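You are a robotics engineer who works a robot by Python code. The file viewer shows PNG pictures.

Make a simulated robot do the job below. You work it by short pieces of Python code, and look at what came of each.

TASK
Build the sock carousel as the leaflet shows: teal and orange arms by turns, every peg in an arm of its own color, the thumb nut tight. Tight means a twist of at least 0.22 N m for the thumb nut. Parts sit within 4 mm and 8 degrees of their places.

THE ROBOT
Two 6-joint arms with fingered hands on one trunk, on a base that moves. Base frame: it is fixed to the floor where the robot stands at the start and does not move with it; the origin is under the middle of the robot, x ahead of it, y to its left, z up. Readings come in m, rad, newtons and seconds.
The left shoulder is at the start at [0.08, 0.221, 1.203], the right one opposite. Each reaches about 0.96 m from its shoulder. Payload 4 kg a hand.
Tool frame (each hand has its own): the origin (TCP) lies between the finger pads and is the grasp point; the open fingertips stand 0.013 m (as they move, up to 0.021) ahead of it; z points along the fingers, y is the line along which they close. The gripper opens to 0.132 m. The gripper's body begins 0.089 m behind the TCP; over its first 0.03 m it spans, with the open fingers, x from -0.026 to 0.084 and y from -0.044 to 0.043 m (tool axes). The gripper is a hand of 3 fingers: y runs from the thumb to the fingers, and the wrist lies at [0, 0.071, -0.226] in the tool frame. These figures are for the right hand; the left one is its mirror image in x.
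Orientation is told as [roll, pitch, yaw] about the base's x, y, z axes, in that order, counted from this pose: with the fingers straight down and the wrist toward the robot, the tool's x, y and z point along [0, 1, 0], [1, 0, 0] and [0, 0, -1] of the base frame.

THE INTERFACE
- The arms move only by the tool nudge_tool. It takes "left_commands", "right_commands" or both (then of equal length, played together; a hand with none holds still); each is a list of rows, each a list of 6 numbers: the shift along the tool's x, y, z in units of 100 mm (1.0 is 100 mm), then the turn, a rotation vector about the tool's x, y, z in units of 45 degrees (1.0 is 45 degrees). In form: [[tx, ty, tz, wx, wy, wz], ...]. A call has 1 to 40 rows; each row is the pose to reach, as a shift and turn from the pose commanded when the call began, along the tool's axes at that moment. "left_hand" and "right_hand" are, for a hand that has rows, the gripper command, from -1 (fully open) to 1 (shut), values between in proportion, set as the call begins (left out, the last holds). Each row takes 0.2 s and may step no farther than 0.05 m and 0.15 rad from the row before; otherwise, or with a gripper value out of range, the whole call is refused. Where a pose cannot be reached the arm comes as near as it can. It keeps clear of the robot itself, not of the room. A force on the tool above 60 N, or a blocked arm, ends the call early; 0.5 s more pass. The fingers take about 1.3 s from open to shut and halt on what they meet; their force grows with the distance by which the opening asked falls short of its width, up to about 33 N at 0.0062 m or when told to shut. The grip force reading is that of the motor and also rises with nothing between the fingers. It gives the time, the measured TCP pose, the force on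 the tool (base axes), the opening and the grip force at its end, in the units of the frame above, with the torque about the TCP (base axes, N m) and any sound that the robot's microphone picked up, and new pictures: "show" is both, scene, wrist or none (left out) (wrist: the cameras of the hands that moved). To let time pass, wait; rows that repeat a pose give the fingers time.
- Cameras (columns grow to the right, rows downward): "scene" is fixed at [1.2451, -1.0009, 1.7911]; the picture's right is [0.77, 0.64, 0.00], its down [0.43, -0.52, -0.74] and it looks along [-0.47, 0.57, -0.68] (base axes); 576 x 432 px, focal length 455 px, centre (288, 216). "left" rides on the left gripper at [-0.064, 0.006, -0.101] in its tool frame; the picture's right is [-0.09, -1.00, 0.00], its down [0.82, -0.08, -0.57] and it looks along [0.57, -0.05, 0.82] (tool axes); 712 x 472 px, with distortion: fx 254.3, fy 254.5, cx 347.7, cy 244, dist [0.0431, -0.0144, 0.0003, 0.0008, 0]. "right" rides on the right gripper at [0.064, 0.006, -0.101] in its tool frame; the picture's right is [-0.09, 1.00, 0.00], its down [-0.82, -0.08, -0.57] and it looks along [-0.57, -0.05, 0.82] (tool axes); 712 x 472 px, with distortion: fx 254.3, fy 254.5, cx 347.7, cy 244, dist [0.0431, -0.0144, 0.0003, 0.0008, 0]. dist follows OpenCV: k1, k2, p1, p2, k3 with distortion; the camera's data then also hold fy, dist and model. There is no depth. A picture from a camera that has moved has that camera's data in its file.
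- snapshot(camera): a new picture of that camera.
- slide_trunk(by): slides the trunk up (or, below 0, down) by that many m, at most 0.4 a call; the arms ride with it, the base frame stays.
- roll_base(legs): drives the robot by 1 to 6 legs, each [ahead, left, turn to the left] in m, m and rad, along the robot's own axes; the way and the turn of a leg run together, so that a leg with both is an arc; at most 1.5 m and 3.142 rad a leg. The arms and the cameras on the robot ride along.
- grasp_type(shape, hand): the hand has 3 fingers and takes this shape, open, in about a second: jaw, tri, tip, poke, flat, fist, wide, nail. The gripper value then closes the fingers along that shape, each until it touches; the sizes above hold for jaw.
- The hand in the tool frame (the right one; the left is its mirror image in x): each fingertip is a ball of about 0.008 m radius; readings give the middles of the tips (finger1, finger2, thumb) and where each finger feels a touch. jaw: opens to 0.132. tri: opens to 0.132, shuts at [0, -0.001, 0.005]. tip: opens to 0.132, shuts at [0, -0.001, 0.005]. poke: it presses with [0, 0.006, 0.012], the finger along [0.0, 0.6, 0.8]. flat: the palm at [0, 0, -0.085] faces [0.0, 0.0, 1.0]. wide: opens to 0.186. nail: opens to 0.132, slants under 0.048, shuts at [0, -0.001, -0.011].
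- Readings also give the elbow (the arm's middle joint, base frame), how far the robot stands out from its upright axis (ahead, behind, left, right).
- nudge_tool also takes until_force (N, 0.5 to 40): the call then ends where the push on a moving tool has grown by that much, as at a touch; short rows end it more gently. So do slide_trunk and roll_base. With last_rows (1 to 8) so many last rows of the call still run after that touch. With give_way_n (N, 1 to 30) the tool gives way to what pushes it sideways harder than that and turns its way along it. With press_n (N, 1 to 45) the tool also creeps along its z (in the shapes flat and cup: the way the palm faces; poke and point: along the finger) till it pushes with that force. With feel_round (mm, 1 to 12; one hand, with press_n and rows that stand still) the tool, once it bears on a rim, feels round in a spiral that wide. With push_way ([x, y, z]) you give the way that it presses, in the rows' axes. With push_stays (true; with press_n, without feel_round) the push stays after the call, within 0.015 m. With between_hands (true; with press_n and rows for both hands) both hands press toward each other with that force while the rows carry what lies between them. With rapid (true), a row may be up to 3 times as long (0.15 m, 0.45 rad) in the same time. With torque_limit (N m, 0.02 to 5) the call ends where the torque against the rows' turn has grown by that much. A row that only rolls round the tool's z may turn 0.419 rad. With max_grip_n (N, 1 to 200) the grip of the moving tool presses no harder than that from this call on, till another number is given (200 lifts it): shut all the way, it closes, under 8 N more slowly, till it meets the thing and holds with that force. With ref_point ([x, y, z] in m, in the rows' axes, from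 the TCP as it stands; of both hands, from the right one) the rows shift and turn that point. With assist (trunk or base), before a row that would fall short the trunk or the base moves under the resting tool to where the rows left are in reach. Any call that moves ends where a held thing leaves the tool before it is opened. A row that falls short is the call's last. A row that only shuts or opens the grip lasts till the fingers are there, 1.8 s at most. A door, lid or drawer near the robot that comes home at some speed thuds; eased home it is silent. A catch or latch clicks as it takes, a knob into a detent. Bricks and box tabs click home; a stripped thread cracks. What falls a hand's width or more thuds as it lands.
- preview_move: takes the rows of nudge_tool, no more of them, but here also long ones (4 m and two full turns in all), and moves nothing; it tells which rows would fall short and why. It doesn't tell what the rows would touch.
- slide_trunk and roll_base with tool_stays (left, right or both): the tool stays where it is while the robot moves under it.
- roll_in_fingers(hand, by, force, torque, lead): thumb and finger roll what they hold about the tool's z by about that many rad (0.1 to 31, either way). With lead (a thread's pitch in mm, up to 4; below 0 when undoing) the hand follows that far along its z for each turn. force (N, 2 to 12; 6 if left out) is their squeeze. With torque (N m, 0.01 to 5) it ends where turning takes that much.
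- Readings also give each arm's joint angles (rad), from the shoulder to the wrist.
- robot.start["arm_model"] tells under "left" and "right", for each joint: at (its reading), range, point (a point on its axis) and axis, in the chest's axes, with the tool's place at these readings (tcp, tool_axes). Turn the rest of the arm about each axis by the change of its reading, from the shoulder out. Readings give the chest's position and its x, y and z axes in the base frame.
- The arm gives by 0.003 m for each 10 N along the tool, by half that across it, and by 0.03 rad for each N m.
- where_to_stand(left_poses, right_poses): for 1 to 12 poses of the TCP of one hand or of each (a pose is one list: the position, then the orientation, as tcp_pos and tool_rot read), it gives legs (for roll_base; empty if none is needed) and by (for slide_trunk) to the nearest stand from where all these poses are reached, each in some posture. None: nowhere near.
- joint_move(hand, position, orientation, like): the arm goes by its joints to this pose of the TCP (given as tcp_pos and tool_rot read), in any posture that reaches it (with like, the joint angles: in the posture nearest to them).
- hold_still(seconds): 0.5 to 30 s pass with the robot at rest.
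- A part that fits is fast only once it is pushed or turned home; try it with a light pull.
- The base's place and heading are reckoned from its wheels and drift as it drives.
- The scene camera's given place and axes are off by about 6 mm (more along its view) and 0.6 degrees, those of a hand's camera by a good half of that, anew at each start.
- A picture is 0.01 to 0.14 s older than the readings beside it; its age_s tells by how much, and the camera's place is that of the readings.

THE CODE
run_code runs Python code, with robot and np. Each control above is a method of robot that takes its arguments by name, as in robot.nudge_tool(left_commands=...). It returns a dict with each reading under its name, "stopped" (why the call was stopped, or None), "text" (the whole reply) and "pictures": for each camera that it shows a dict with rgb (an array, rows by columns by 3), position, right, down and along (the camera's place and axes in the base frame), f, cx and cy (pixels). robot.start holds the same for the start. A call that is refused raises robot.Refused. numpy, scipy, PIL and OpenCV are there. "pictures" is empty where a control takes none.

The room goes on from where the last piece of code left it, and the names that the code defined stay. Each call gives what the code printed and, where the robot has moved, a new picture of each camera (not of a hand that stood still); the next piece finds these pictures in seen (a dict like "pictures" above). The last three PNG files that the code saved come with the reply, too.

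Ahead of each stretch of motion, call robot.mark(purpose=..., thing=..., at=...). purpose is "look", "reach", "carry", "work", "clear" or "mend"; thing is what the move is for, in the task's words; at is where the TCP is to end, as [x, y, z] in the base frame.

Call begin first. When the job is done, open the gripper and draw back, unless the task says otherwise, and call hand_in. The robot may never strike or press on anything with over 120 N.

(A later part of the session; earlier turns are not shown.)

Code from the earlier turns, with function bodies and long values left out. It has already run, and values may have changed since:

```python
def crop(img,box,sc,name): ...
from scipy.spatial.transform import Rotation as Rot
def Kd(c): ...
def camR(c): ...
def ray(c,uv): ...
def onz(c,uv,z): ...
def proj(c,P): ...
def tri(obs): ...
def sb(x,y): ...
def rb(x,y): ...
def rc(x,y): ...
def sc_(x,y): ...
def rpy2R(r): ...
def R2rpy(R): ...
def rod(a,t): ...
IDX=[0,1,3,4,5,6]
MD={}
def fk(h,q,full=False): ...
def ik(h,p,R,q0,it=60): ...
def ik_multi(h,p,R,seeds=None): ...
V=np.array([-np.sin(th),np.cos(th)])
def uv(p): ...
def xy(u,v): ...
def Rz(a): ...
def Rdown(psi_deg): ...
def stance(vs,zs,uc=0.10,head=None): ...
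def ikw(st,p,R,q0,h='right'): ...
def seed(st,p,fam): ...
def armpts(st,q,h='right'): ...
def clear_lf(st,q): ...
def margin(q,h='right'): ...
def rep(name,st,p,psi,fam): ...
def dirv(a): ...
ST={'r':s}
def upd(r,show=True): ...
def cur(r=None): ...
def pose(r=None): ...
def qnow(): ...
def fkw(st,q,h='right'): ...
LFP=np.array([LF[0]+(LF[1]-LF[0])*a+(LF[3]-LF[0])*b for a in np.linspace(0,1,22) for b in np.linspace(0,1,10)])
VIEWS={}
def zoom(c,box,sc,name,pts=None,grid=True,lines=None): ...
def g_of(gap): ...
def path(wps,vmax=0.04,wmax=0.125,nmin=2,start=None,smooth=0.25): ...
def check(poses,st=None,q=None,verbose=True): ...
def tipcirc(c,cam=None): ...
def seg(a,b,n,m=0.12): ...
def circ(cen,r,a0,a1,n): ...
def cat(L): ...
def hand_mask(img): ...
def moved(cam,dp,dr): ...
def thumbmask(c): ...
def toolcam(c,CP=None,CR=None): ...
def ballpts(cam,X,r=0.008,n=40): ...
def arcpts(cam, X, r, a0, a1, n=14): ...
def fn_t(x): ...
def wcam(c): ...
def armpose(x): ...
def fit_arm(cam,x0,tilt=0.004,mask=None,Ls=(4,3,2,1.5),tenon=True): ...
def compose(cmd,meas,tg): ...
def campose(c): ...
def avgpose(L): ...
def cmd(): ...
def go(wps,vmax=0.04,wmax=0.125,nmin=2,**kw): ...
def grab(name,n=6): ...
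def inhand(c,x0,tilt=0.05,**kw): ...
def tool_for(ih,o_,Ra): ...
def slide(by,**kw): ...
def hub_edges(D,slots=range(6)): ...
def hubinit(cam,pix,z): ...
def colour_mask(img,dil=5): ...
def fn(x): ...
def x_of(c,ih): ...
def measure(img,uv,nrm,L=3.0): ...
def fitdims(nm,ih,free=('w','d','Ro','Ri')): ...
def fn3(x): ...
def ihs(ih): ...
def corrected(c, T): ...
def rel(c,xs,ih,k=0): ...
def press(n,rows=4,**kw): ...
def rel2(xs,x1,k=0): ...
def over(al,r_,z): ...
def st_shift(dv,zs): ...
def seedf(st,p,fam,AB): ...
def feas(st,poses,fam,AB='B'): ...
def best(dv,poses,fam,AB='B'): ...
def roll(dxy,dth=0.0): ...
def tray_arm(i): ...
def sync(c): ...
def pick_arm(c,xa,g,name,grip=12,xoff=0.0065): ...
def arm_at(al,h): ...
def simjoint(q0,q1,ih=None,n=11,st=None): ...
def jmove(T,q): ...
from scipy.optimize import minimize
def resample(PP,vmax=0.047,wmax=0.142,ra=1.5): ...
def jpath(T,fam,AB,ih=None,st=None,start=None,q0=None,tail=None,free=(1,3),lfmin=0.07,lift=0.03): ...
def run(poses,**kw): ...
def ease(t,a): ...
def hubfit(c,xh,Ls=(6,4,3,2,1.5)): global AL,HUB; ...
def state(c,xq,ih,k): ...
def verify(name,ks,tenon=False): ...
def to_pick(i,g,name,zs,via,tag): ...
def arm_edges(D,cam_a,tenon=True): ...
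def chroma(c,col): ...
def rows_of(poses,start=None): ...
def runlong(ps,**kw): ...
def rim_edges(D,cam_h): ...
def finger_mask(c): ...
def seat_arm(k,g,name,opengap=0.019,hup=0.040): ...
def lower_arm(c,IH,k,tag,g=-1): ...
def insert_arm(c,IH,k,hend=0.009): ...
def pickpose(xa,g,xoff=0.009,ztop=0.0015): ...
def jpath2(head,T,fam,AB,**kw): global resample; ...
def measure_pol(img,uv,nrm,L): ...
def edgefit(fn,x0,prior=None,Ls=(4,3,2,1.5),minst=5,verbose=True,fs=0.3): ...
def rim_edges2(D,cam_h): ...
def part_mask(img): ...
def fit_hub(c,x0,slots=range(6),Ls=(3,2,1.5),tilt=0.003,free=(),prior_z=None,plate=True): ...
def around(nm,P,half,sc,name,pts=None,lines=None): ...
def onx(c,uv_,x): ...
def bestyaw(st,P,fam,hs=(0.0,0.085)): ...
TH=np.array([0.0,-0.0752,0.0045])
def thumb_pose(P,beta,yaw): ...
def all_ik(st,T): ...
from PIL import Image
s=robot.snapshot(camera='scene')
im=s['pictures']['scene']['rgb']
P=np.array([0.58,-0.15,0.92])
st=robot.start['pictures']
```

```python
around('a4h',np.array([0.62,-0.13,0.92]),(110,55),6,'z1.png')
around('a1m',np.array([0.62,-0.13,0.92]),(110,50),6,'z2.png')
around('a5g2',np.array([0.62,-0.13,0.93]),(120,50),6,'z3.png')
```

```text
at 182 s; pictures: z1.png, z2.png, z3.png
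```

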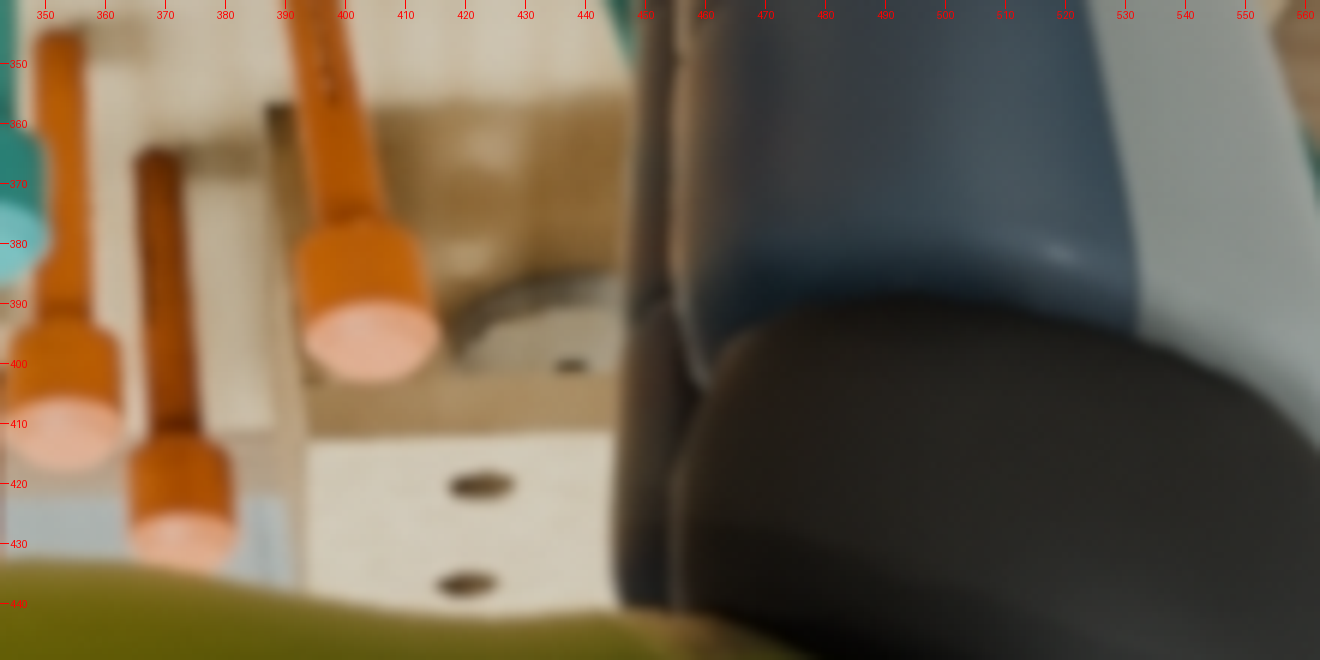

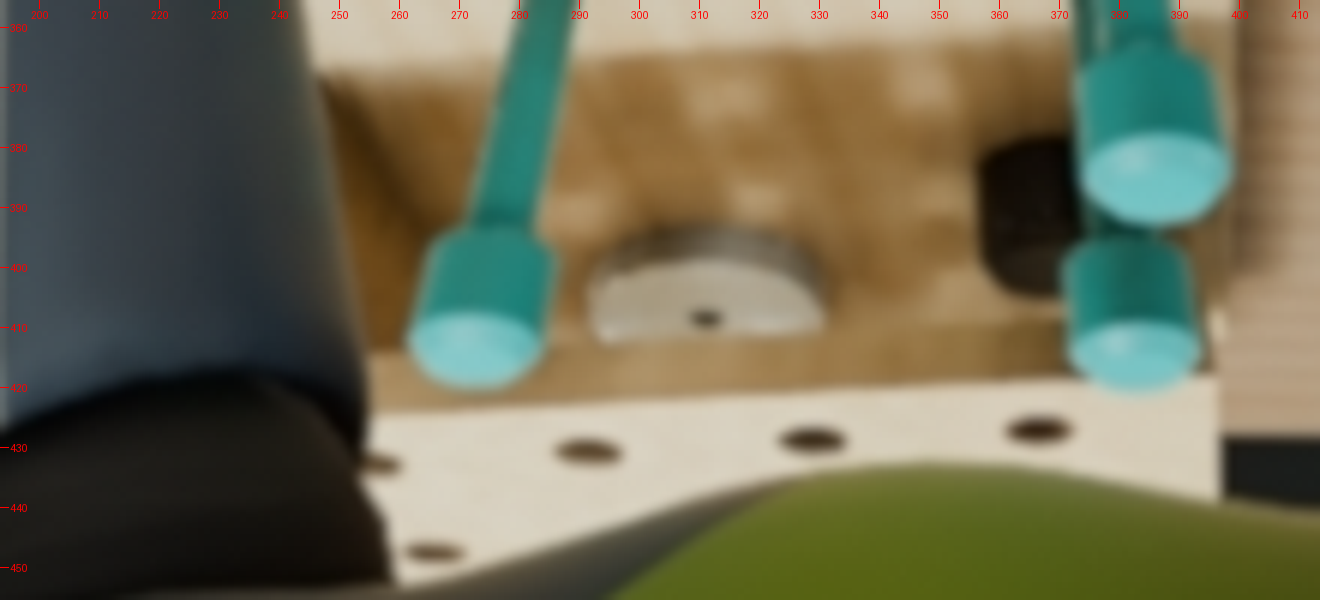

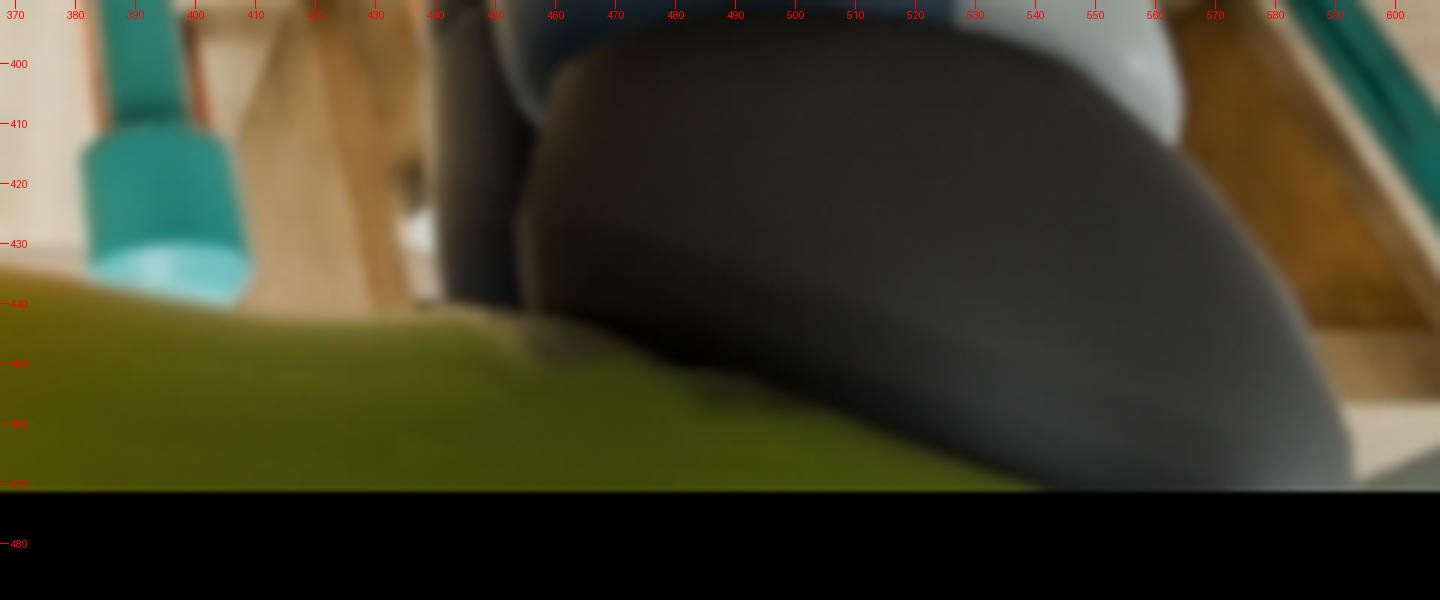

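```python
def jq(T,qseed,st=None,start=None,q0=None,free=(1,3),lfmin=0.07,lift=0.03,zfloor=None):
    st=cur() if st is None else st; start=cmd() if start is None else start
    qa,e=ikw(st,*start,qnow() if q0 is None else q0); qb,e2=ikw(st,*T,qseed); assert e<1e-3 and e2<1e-3,(e,e2)
    free=list(free); nf=len(free)
    def Q(x,ts):
        q=qa+(qb-qa)*ts[:,None]; q[:,free]+=np.sin(np.pi*ts)[:,None]*x[:nf]+np.sin(2*np.pi*ts)[:,None]*x[nf:]; return q
    ts=np.linspace(0,1,17)
    def cost(x):
        qs=Q(x,ts); F=[fkw(st,q) for q in qs]; P=np.array([f[0] for f in F])
        zl=start[0][2]+(T[0][2]-start[0][2])*ts+lift*np.sin(np.pi*ts)
        c_=np.sum(np.linalg.norm(np.diff(P,axis=0),axis=1)**2)*16+300*np.sum(np.maximum(0,zl-P[:,2])**2)
        c_+=300*sum(max(0,lfmin-clear_lf(st,q))**2 for q in qs[1:-1:2])+30*sum(max(0,0.12-margin(q))**2 for q in qs[1:-1])+0.3*x[:nf]@x[:nf]+3*x[nf:]@x[nf:]
        c_+=10*np.sum(np.maximum(0,np.minimum(0.8,qa[3]+(qb[3]-qa[3])*ts+0.3*np.sin(np.pi*ts))-qs[:,3])**2)
        return c_
    x=minimize(cost,np.zeros(2*nf),method='BFGS',options=dict(maxiter=25,gtol=1e-3)).x
    qs=Q(x,np.linspace(0,1,161)); PP=[fkw(st,q) for q in qs]; PP[0]=start; PP[-1]=T
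    print('jq bump',x.round(2),'lf %.3f'%min(clear_lf(st,q) for q in qs[::8]),'margin %.2f'%min(margin(q) for q in qs),'qb',qb[IDX].round(2))
    return PP,qs
def lin(a,b,n=10):
    from scipy.spatial.transform import Slerp
    sl=Slerp([0,1],Rot.from_matrix(np.array([a[1],b[1]])))
    return [(a[0]+(b[0]-a[0])*t,sl(t).as_matrix()) for t in np.linspace(0,1,n,endpoint=False)]
def q7(v): return np.r_[v[:2],0,v[2:]]
qpre=q7(np.array([-1.03,-0.35,1.65,-0.83,-1.59,1.95]))
for dv in (0,-0.05,-0.10,-0.15):
    st=st_shift(dv,1.57); print('dv',dv)
    for nm,T in [('pre',thumb_pose((0.46,-0.118,0.93),8,-3)),('cap',thumb_pose((0.555,-0.121,0.907),8,-3)),('capend',thumb_pose((0.46,-0.118,0.90),8,-3)),('npre',thumb_pose((0.47,-0.19,0.92),17,-8)),('nut',thumb_pose((0.60,-0.209,0.918),17,-8))]:
        q,e=ikw(st,*T,qpre); X=armpts(st,q)
        print('  ',nm,q[IDX].round(2),'e %.4f m %.2f lf %.3f'%(e,margin(q),clear_lf(st,q)),'elbow',X[7].round(2),'wrist',X[31].round(2))
print(LFP.shape, LFP.min(0),LFP.max(0))
```

```text
dv 0
   pre [-1.4  -0.5   1.63 -0.77 -1.81  2.3 ] e 0.0000 m 0.20 lf 0.102 elbow [ 0.38 -0.35  1.22] wrist [ 0.27 -0.11  1.01]
   cap [-0.71 -0.52  1.56 -1.1  -1.26  2.01] e 0.0000 m 0.63 lf 0.153 elbow [ 0.28 -0.38  1.23] wrist [ 0.37 -0.11  0.98]
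   capend [-1.4  -0.45  1.5  -0.76 -1.75  2.36] e 0.0000 m 0.26 lf 0.115 elbow [ 0.37 -0.34  1.22] wrist [ 0.27 -0.11  0.98]
   npre [-1.66 -0.49  1.44 -0.58 -1.98  2.63] e 0.0000 m 0.03 lf 0.111 elbow [ 0.4  -0.32  1.22] wrist [ 0.27 -0.16  0.96]
   nut [-0.13 -0.57  1.47 -1.56 -0.91  2.13] e 0.0000 m 0.58 lf 0.225 elbow [ 0.19 -0.36  1.23] wrist [ 0.4  -0.18  0.96]
dv -0.05
   pre [-1.22 -0.4   1.58 -0.87 -1.71  2.15] e 0.0000 m 0.29 lf 0.106 elbow [ 0.33 -0.38  1.21] wrist [ 0.27 -0.11  1.01]
   cap [-0.69 -0.41  1.5  -1.09 -1.27  1.95] e 0.0000 m 0.74 lf 0.150 elbow [ 0.27 -0.39  1.21] wrist [ 0.37 -0.11  0.98]
   capend [-1.22 -0.36  1.44 -0.87 -1.66  2.22] e 0.0000 m 0.35 lf 0.117 elbow [ 0.32 -0.37  1.21] wrist [ 0.27 -0.11  0.98]
   npre [-1.37 -0.42  1.41 -0.83 -1.85  2.41] e 0.0000 m 0.16 lf 0.094 elbow [ 0.35 -0.38  1.21] wrist [ 0.27 -0.16  0.96]
   nut [-0.34 -0.48  1.43 -1.41 -1.08  2.08] e 0.0000 m 0.67 lf 0.183 elbow [ 0.22 -0.4   1.22] wrist [ 0.4  -0.18  0.96]
dv -0.1
   pre [-1.11 -0.3   1.5  -0.93 -1.65  2.06] e 0.0000 m 0.36 lf 0.121 elbow [ 0.3 -0.4  1.2] wrist [ 0.27 -0.11  1.01]
   cap [-0.68 -0.29  1.42 -1.08 -1.28  1.92] e 0.0000 m 0.73 lf 0.148 elbow [ 0.27 -0.4   1.2 ] wrist [ 0.37 -0.11  0.98]
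   capend [-1.11 -0.26  1.37 -0.92 -1.59  2.13] e 0.0000 m 0.41 lf 0.131 elbow [ 0.3  -0.38  1.2 ] wrist [ 0.27 -0.11  0.98]
   npre [-1.19 -0.33  1.35 -0.95 -1.76  2.29] e 0.0000 m 0.25 lf 0.109 elbow [ 0.31 -0.41  1.2 ] wrist [ 0.27 -0.16  0.96]
   nut [-0.44 -0.37  1.37 -1.34 -1.17  2.04] e 0.0000 m 0.78 lf 0.162 elbow [ 0.24 -0.42  1.21] wrist [ 0.4  -0.18  0.96]
dv -0.15
   pre [-1.03 -0.18  1.41 -0.96 -1.6   2.  ] e 0.0001 m 0.41 lf 0.137 elbow [ 0.28 -0.41  1.19] wrist [ 0.27 -0.11  1.01]
   cap [-0.68 -0.17  1.32 -1.08 -1.29  1.9 ] e 0.0000 m 0.72 lf 0.148 elbow [ 0.27 -0.4   1.19] wrist [ 0.37 -0.11  0.98]
   capend [-1.03 -0.14  1.27 -0.96 -1.54  2.08] e 0.0000 m 0.46 lf 0.145 elbow [ 0.27 -0.39  1.19] wrist [ 0.27 -0.11  0.98]
   npre [-1.08 -0.22  1.27 -1.02 -1.69  2.21] e 0.0000 m 0.32 lf 0.127 elbow [ 0.28 -0.42  1.2 ] wrist [ 0.27 -0.16  0.96]
   nut [-0.49 -0.26  1.29 -1.3  -1.22  2.02] e 0.0001 m 0.79 lf 0.150 elbow [ 0.25 -0.43  1.2 ] wrist [ 0.4  -0.18  0.96]
(220, 3) [ 0.393  -0.9171  0.895 ] [ 0.605 -0.473  1.16 ]
at 182 s; pictures: none, as the robot has not moved
```

```python
LOOK=thumb_pose((0.455,-0.135,0.935),12,-3)
T1=(LOOK[0]+np.r_[0.10*V,0],LOOK[1])
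c0=cmd(); up=(c0[0]+[0,0,0.07],c0[1])
PP,qs=jq(T1,qpre,start=up,lift=0.06,lfmin=0.09)
ps=resample(lin(c0,up)+PP)
print(len(ps))
q=qnow()
for i,(p,R) in enumerate(ps):
    q,e=ikw(cur(),p,R,q); X=armpts(cur(),q)
    if i%2==0 or i==len(ps)-1: print(i,p.round(3),'z',R[:,2].round(2),'y',R[:,1].round(2),q[IDX].round(2),'lf %.2f'%clear_lf(cur(),q),'elb',X[7].round(2),'wr',X[31].round(2))
pv=robot.preview_move(right_commands=rows_of(ps[:40]))
print(pv['text'][:1500])
```

```text
jq bump [-0.41  0.92  0.05 -0.01] lf 0.086 margin 0.16 qb [-1.18 -0.31  1.47 -0.95 -1.71  2.13]
29
0 [ 0.715 -0.77   1.095] z [ 0. -0. -1.] y [-0.39  0.92 -0.  ] [ 1.64  0.71  1.01 -0.21 -1.05 -2.81] lf 0.09 elb [ 0.47 -0.44  1.31] wr [ 0.7  -0.75  1.27]
2 [ 0.737 -0.745  1.149] z [ 0.04  0.01 -1.  ] y [-0.37  0.93 -0.01] [ 1.6   0.7   1.18 -0.21 -1.2  -2.77] lf 0.09 elb [ 0.48 -0.43  1.31] wr [ 0.72 -0.72  1.32]
4 [ 0.792 -0.672  1.147] z [ 0.17  0.02 -0.99] y [-0.32  0.95 -0.03] [ 1.47  0.61  1.31 -0.24 -1.22 -2.56] lf 0.09 elb [ 0.48 -0.39  1.28] wr [ 0.75 -0.65  1.32]
6 [ 0.836 -0.592  1.15 ] z [ 0.3   0.05 -0.95] y [-0.26  0.96 -0.03] [ 1.35  0.52  1.45 -0.28 -1.24 -2.33] lf 0.09 elb [ 0.48 -0.35  1.26] wr [ 0.78 -0.58  1.31]
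8 [ 0.867 -0.506  1.155] z [ 0.43  0.09 -0.9 ] y [-0.21  0.98  0.  ] [ 1.22  0.43  1.59 -0.31 -1.27 -2.1 ] lf 0.11 elb [ 0.46 -0.31  1.24] wr [ 0.79 -0.5   1.31]
10 [ 0.883 -0.417  1.163] z [ 0.55  0.15 -0.82] y [-0.16  0.98  0.06] [ 1.08  0.33  1.73 -0.35 -1.29 -1.86] lf 0.14 elb [ 0.44 -0.28  1.23] wr [ 0.78 -0.42  1.31]
12 [ 0.882 -0.326  1.174] z [ 0.66  0.2  -0.72] y [-0.12  0.98  0.16] [ 0.93  0.22  1.86 -0.39 -1.32 -1.59] lf 0.16 elb [ 0.41 -0.25  1.21] wr [ 0.77 -0.34  1.3 ]
14 [ 0.862 -0.237  1.184] z [ 0.75  0.26 -0.61] y [-0.09  0.95  0.3 ] [ 0.76  0.11  2.   -0.44 -1.35 -1.29] lf 0.19 elb [ 0.37 -0.23  1.2 ] wr [ 0.73 -0.26  1.3 ]
16 [ 0.823 -0.155  1.191] z [ 0.82  0.31 -0.48] y [-0.06  0.89  0.46] [ 0.56 -0.02  2.11 -0.49 -1.39 -0.94] lf 0.22 elb [ 0.32 -0.22  1.19] wr [ 0.68 -0.18  1.29]
18 [ 0.764 -0.085  1.188] z [ 0.88  0.31 -0.36] y [-0.01  0.77  0.64] [ 0.32 -0.16  2.2  -0.55 -1.43 -0.52] lf 0.23 elb [ 0.27 -0.24  1.19] wr [ 0.61 -0.12  1.27]
20 [ 0.691 -0.037  1.165] z [ 0.92  0.26 -0.29] y [0.07 0.61 0.79] [ 0.02 -0.29  2.22 -0.63 -1.49  0.01] lf 0.23 elb [ 0.24 -0.28  1.2 ] wr [ 0.53 -0.07  1.23]
22 [ 0.616 -0.017  1.117] z [ 0.96  0.15 -0.22] y [0.13 0.46 0.88] [-0.32 -0.38  2.13 -0.72 -1.55  0.61] lf 0.21 elb [ 0.24 -0.32  1.21] wr [ 0.45 -0.03  1.18]
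24 [ 0.543 -0.016  1.062] z [ 1.    0.03 -0.09] y [0.08 0.32 0.94] [-0.69 -0.39  1.9  -0.82 -1.62  1.26] lf 0.17 elb [ 0.28 -0.34  1.21] wr [ 0.37 -0.01  1.1 ]
26 [ 0.48  -0.026  1.023] z [ 0.99 -0.04  0.1 ] y [-0.1   0.14  0.98] [-1.02 -0.34  1.62 -0.91 -1.68  1.84] lf 0.16 elb [ 0.31 -0.32  1.2 ] wr [ 0.31 -0.02  1.03]
28 [ 0.451 -0.035  1.008] z [ 0.98 -0.05  0.21] y [-0.21  0.01  0.98] [-1.18 -0.31  1.47 -0.95 -1.71  2.13] lf 0.16 elb [ 0.32 -0.3   1.2 ] wr [ 0.28 -0.03  1.  ]
every row is in reach
right fingertips at the last pose, as now bent (base frame): [[0.45, -0.023, 1.013], [0.449, -0.047, 1.013], [0.448, -0.035, 1.009]]
at 182 s; pictures: scene
```

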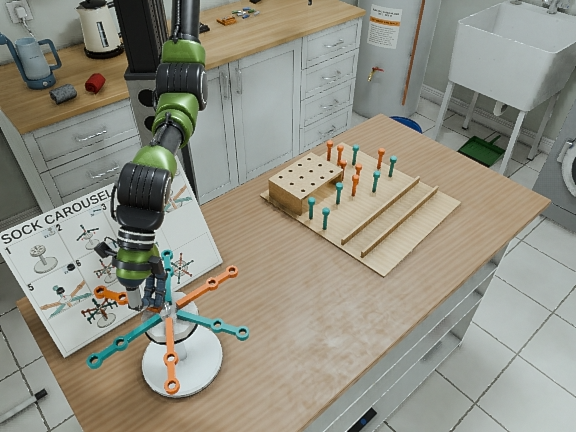

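```python
T1=(LOOK[0]+np.r_[0.10*V,0]+[0,0,0.045],LOOK[1])
PP,qs=jq(T1,qpre,start=up,lift=0.04,lfmin=0.09)
ps=resample(lin(c0,up)+PP)
print(len(ps),[p.round(3).tolist() for p,R in ps[:3]],[p.round(3).tolist() for p,R in ps[-6:]])
robot.mark(purpose='reach',thing='cap under the peg rack',at=[float(v) for v in LOOK[0]])
r=run(ps)
c=grab('k0')
Image.fromarray(c['rgb']).resize((1424,944),Image.LANCZOS).save('k0.png')
```

```text
jq bump [-0.39  0.84  0.04  0.01] lf 0.086 margin 0.16 qb [-1.18 -0.36  1.65 -0.97 -1.79  2.02]
29 [[0.715, -0.77, 1.095], [0.715, -0.77, 1.137], [0.736, -0.746, 1.149]] [[0.567, -0.022, 1.102], [0.534, -0.023, 1.085], [0.505, -0.025, 1.073], [0.479, -0.029, 1.063], [0.458, -0.033, 1.055], [0.451, -0.035, 1.053]]
check n=29 err=0.0001 margin=0.17 leaflet=0.086 dq=0.34 qend=[-1.18 -0.36  1.65 -0.97 -1.79  2.02]
t=188.5 stop=None tcp=[0.4448, -0.034, 1.0546] rot=[3.142, -1.361, 3.097] F=[0.2, 0.7, 0.1] M=[0.01, 0.01, 0.0] gap=0.0001 grip=19.6 base=[0.0835, -0.121, 0.757] chest=[0.0851, -0.1184, 1.5696] q=[-1.208, -0.37, 0.0, 1.669, -0.965, -1.81, 2.032]
    clock : 188.5
    left_tcp_pos : [-0.0001, 0.7433, 1.122]
    left_tool_rot : [0.372, -0.341, 0.691]
    left_ft_force : [0.0, 0.9, 1.0]
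    left_moment : [0.02, 0.01, 0.01]
    left_finger_gap : 0.1318
    left_gripper_force : 0.1
    left_shape : jaw
    left_fingertips : [[-0.0123, 0.0742, 0.0046], [0.0125, 0.0736, 0.0056], [0.0002, -0.075, 0.0043]]
    left_joint angles : [0.714, 0.611, 0.0, 1.248, -0.503, -1.888, -0.744]
    left_elbow : [0.0141, 0.3394, 1.2853]
    right_tcp_pos : [0.4448, -0.034, 1.0546]
    right_tool_rot : [3.142, -1.361, 3.097]
    right_ft_force : [0.2, 0.7, 0.1]
    right_moment : [0.01, 0.01, 0.0]
    right_finger_gap : 0.0001
    right_gripper_force : 19.6
    right_shape : jaw
    right_fingertips : [[0.0119, 0.0026, 0.0036], [-0.0116, 0.0029, 0.0043], [-0.0001, -0.0005, 0.0012]]
    right_joint angles : [-1.208, -0.37, 0.0, 1.669, -0.965, -1.81, 2.032]
    right_elbow : [0.3331, -0.3204, 1.207]
    right joints allow a turn about the tool's z of : [1.047, -0.349]
    trunk travel left (down, up) : [-0.822, 0.018]
    robot x, y, heading : [0.0835, -0.121, 0.757]
    stands out : [0.616, 0.29, 0.706, 0.388]
    chest position : [0.0851, -0.1184, 1.5696]
    chest axes : [[0.7268, 0.6868, -0.0017], [-0.6868, 0.7268, -0.0012], [0.0005, 0.002, 1.0]]
   read-cmd mm [-5.8  1.2  2. ] mrad [-0. -0.  8.]
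at 189 s; pictures: scene, right, k0.png
```

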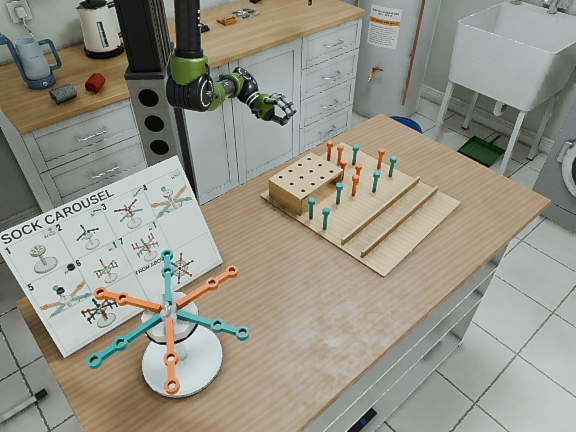

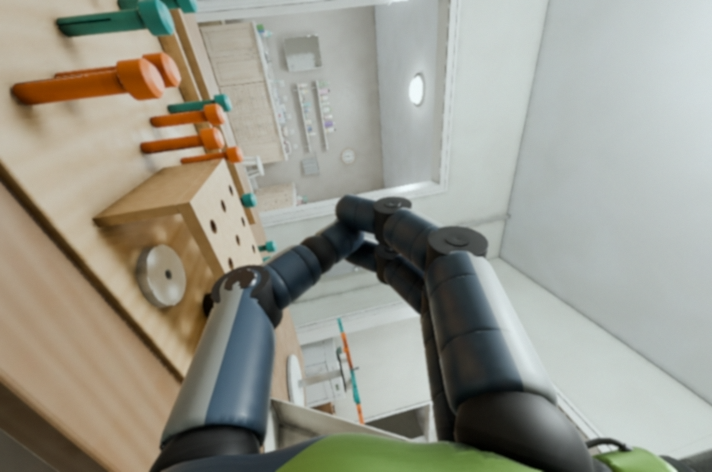

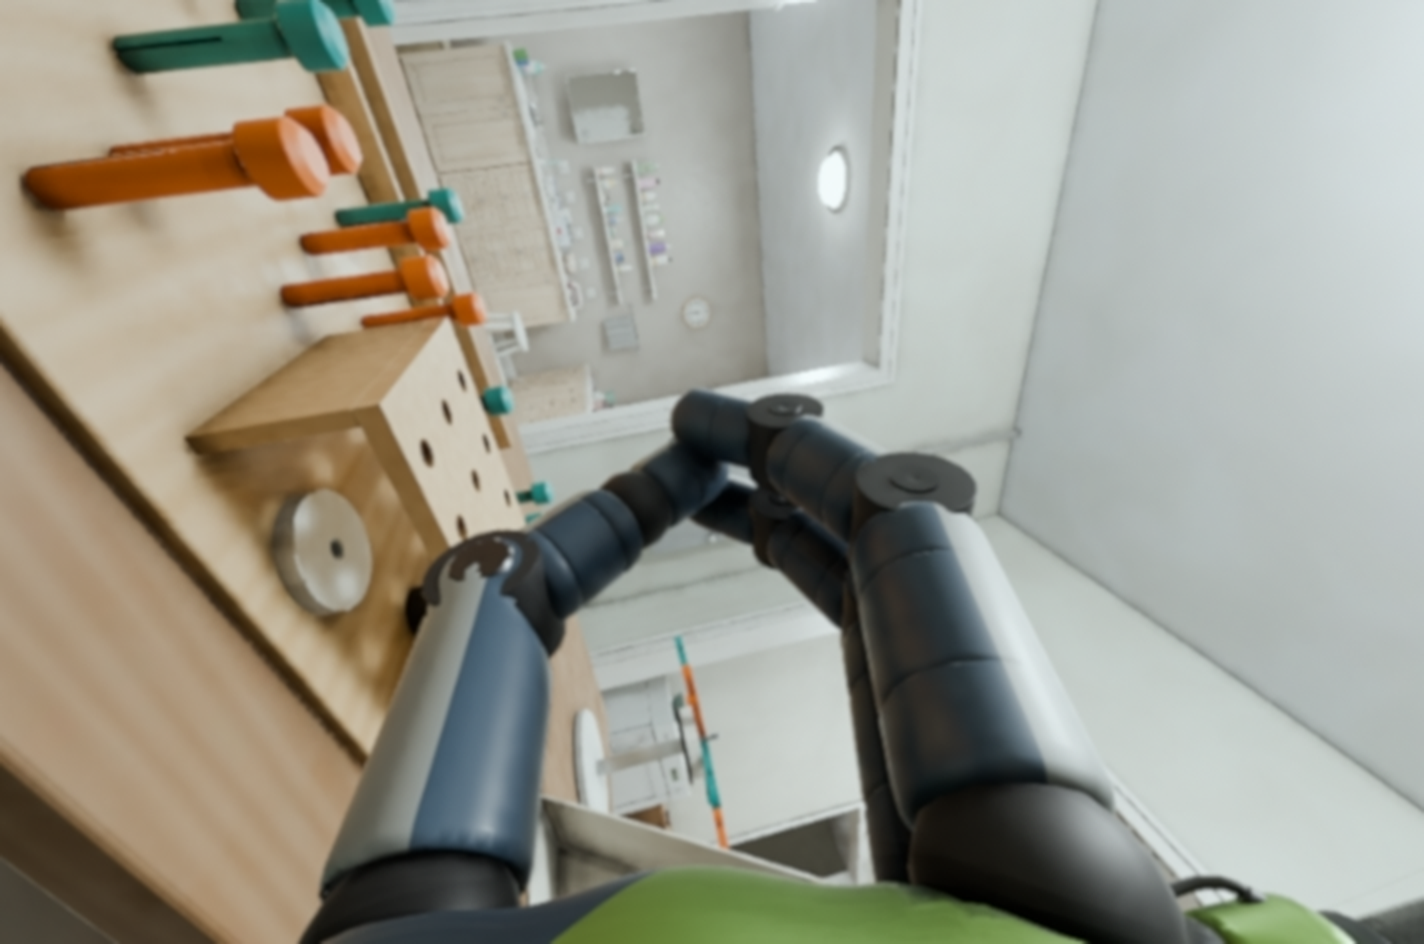

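```python
s=dict(ST['r']); s['pictures']=None
c=VIEWS['k0']
print('read',c['read'][0],'cam',campose(c)[0],'cmd',cmd()[0])
pv=robot.preview_move(right_commands=[[0,0,0,0,0,0]]); print(pv['text'])
zoom(c,(70,140,270,400),4.2,'z1.png')
zoom(c,(270,300,410,440),7,'z2.png')
```

```text
read [ 0.4448 -0.034   1.0546] cam [ 0.4436 -0.0336  1.0552] cmd [ 0.4506 -0.0352  1.0526]
every row is in reach
right fingertips at the last pose, as now bent (base frame): [[0.45, -0.023, 1.058], [0.45, -0.047, 1.058], [0.448, -0.035, 1.054]]
at 189 s; pictures: scene, z1.png, z2.png
```

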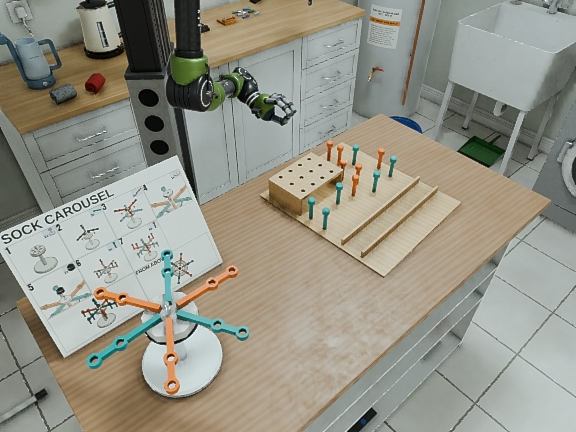

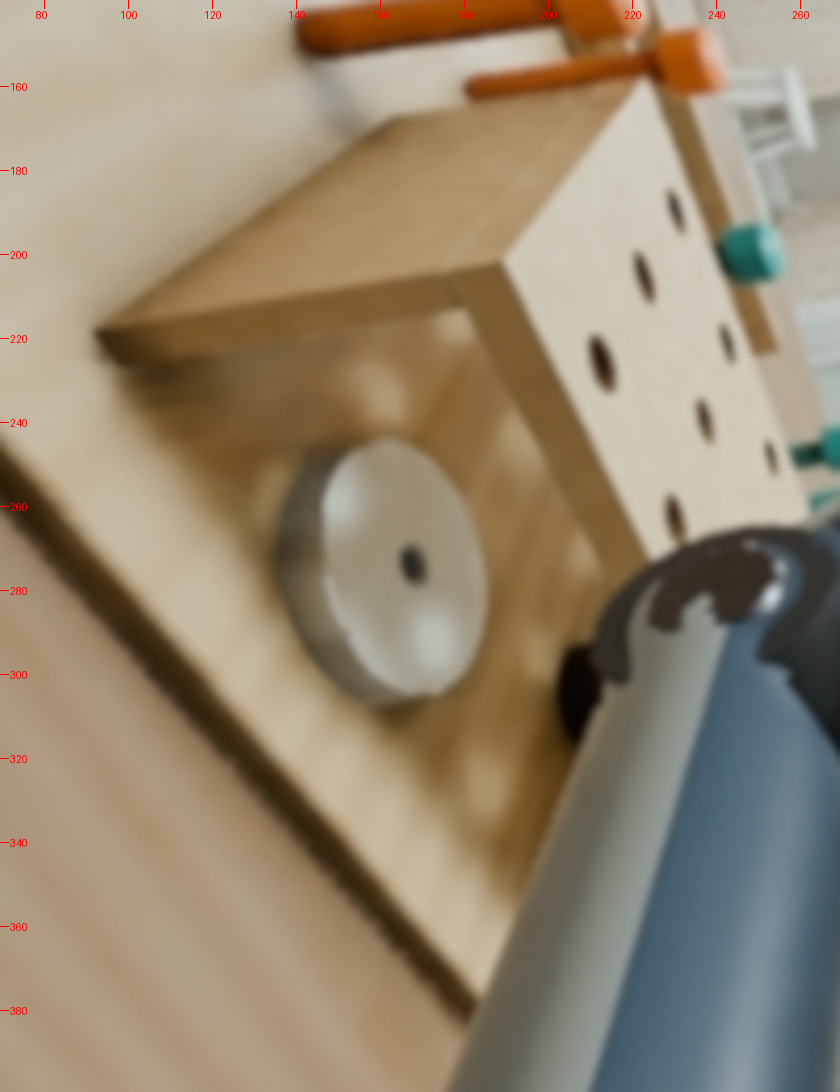

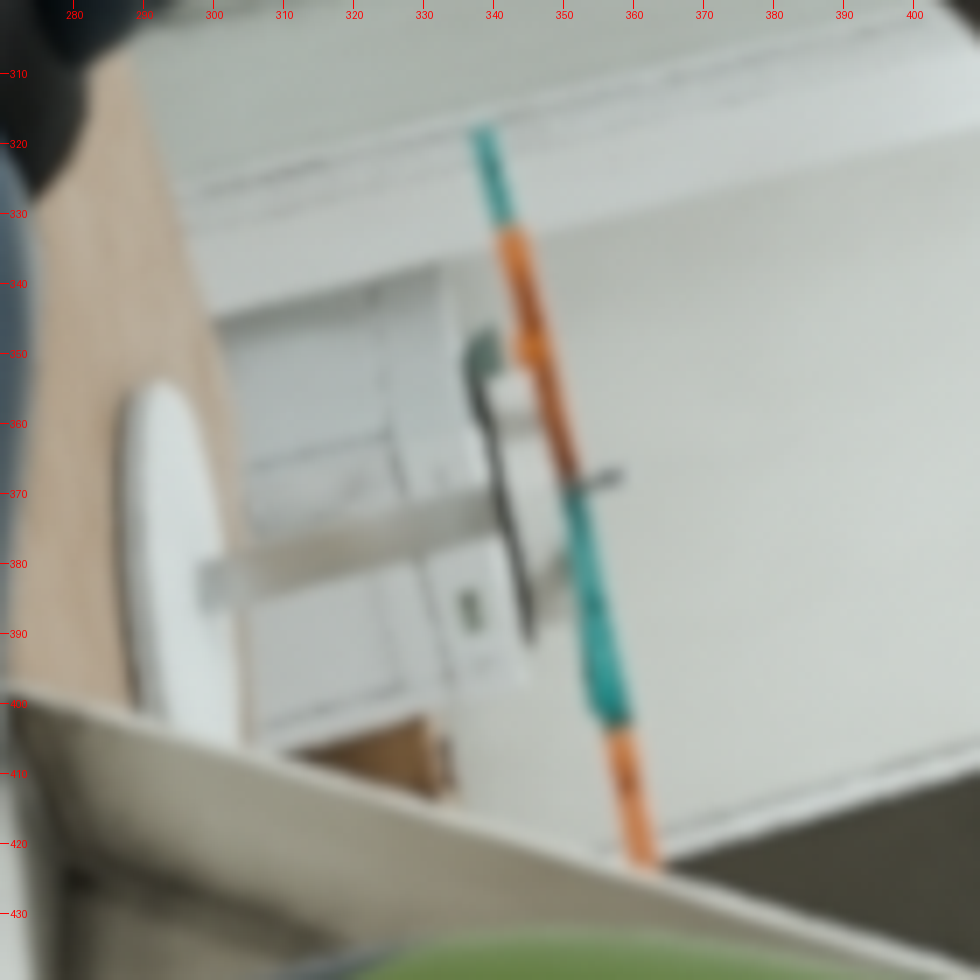

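```python
c=VIEWS['k0']; sync(c); W=wcam(c)
for z in (0.885,0.890,0.895):
    print('z',z,'leg foot',onz(W,(92,218),z).round(4),'far foot',onz(W,(163,167.5),z).round(4),'tray edge',onz(W,(70,244),z).round(4),onz(W,(183,378),z).round(4),'cap hole',onz(W,(167.7,274),z+0.009).round(4),'nut',onz(W,(203,305),z).round(4))
def vert(W,uvb,uvt,z):
    b=onz(W,uvb,z); v=ray(W,uvt); o=W['position']; t=(b[:2]-o[:2])@v[:2]/(v[:2]@v[:2]); return o+v*t
print('rack top',vert(W,(92,218),(189,201.5),0.89),'under',vert(W,(98,227),(180,212.5),0.89), 'far',vert(W,(163,167.5),(223,158),0.89))
print('cap h',vert(W,(135.5,272),(146.5,270),0.89))
print('tray step',vert(W,(120,314),(124,309),0.885))
```

```text
sync [-6.4  1.4  2.3]
z 0.885 leg foot [ 0.5414 -0.0458  0.885 ] far foot [ 0.6725 -0.0554  0.885 ] tray edge [ 0.513  -0.0486  0.885 ] [ 0.5024 -0.2088  0.885 ] cap hole [ 0.5588 -0.1213  0.894 ] nut [ 0.5922 -0.2045  0.885 ]
z 0.89 leg foot [ 0.5349 -0.043   0.89  ] far foot [ 0.6618 -0.0523  0.89  ] tray edge [ 0.5075 -0.0458  0.89  ] [ 0.4972 -0.2007  0.89  ] cap hole [ 0.5513 -0.1157  0.899 ] nut [ 0.5841 -0.1966  0.89  ]
z 0.895 leg foot [ 0.5285 -0.0403  0.895 ] far foot [ 0.6511 -0.0492  0.895 ] tray edge [ 0.502  -0.0429  0.895 ] [ 0.4921 -0.1926  0.895 ] cap hole [ 0.5439 -0.1102  0.904 ] nut [ 0.576  -0.1887  0.895 ]
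rack top [ 0.5352 -0.0423  0.9537] under [ 0.5343 -0.0493  0.9446] far [ 0.6621 -0.0511  0.954 ]
cap h [ 0.5342 -0.0948  0.8982]
tray step [ 0.5049 -0.1056  0.8881]
at 189 s; pictures: none, as the robot has not moved
```

```python
r=roll(-0.10*V)
LOOK=thumb_pose((0.475,-0.125,0.928),10,-3)
ps=path([LOOK],vmax=0.012,wmax=0.1,start=cmd()); print(len(ps))
r=run(ps,hand=-1)
c=grab('k1')
Image.fromarray(c['rgb']).resize((1424,944),Image.LANCZOS).save('k1.png')
print(r['right_fingertips'])
```

```text
t=190.5 stop=None tcp=[0.4316, -0.1326, 1.054] rot=[-3.135, -1.364, 3.09] F=[0.4, 0.7, -0.8] M=[-0.02, -0.03, -0.03] gap=0.0001 grip=19.9 base=[0.0706, -0.2214, 0.755] chest=[0.0691, -0.2155, 1.5698] q=[-1.204, -0.372, 0.0, 1.667, -0.965, -1.805, 2.03]
   read-cmd mm [ 0.1  2.3 -0.9]
8
check n=8 err=0.0000 margin=0.21 leaflet=0.102 dq=0.03 qend=[-1.06 -0.31  1.48 -0.97 -1.61  2.07]
t=192.3 stop=None tcp=[0.4554, -0.1219, 1.0012] rot=[-3.135, -1.395, 3.085] F=[0.2, 0.6, -0.3] M=[-0.04, 0.01, 0.0] gap=0.132 grip=0.0 base=[0.0706, -0.2211, 0.755] chest=[0.0694, -0.2182, 1.5691] q=[-1.075, -0.311, 0.0, 1.477, -0.974, -1.62, 2.077]
   read-cmd mm [-2.1  2.2 -0.1] mrad [-1. -1.  2.]
[[0.0118, 0.0738, 0.005], [-0.0122, 0.0741, 0.0062], [-0.0002, -0.0747, 0.0037]]
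at 192 s; pictures: scene, right, left, k1.png
```

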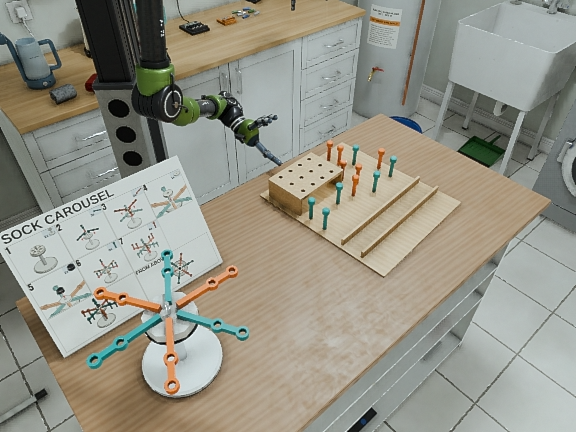

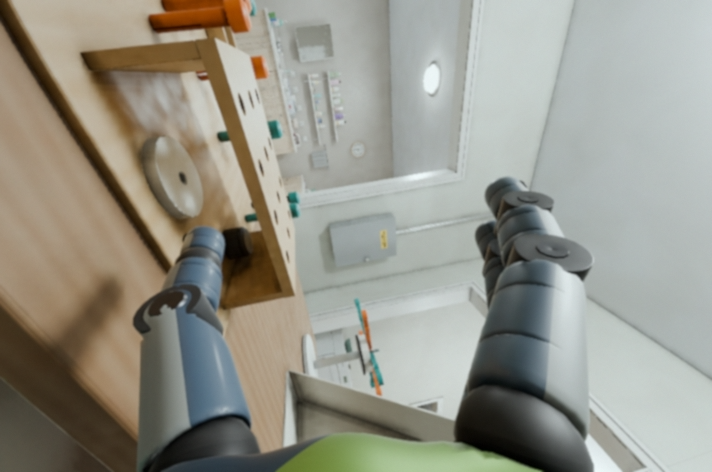

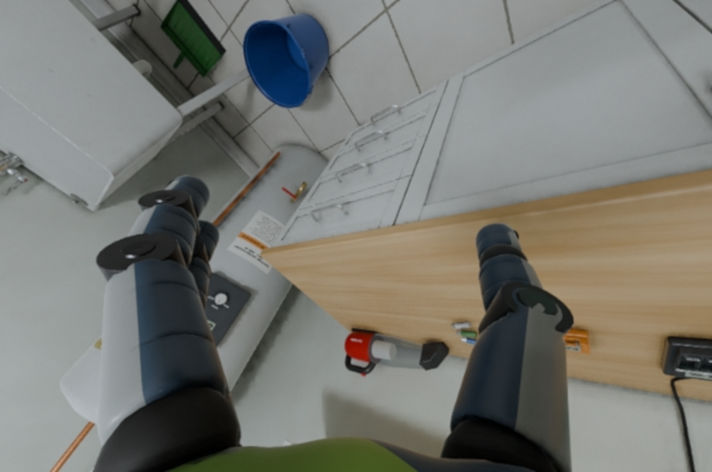

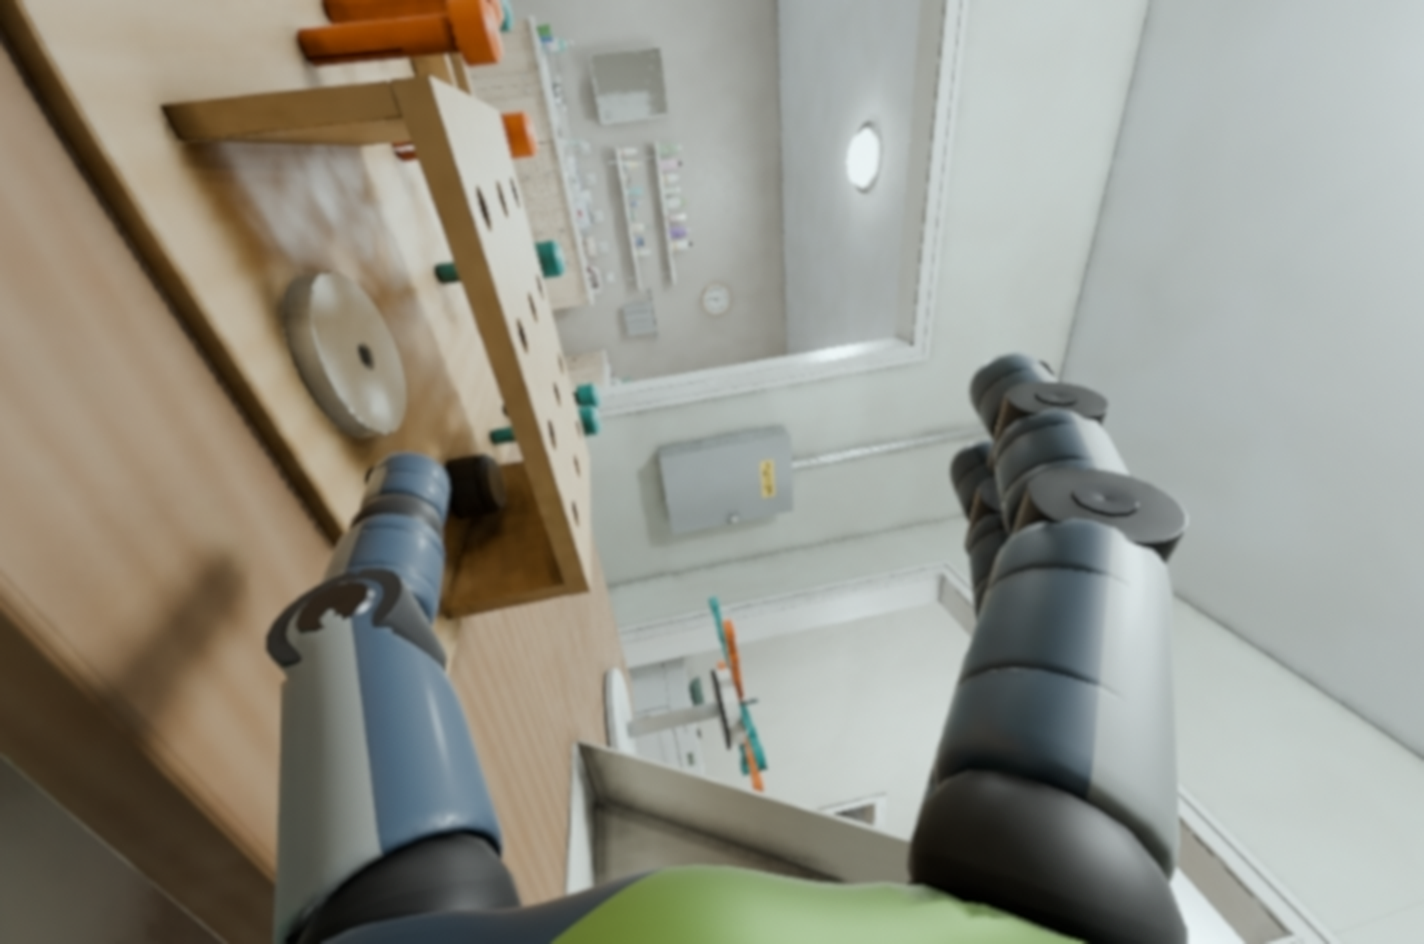

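```python
c=VIEWS['k1']; sync(c); W=wcam(c)
zoom(c,(70,20,310,320),3.6,'z1.png')
cc=dict(c); cc['rgb']=(255*(c['rgb']/255.)**0.5).astype(np.uint8)
zoom(cc,(195,205,305,315),9,'z2.png')
```

```text
sync [-1.4  1.6 -0.1]
at 192 s; pictures: z1.png, z2.png
```

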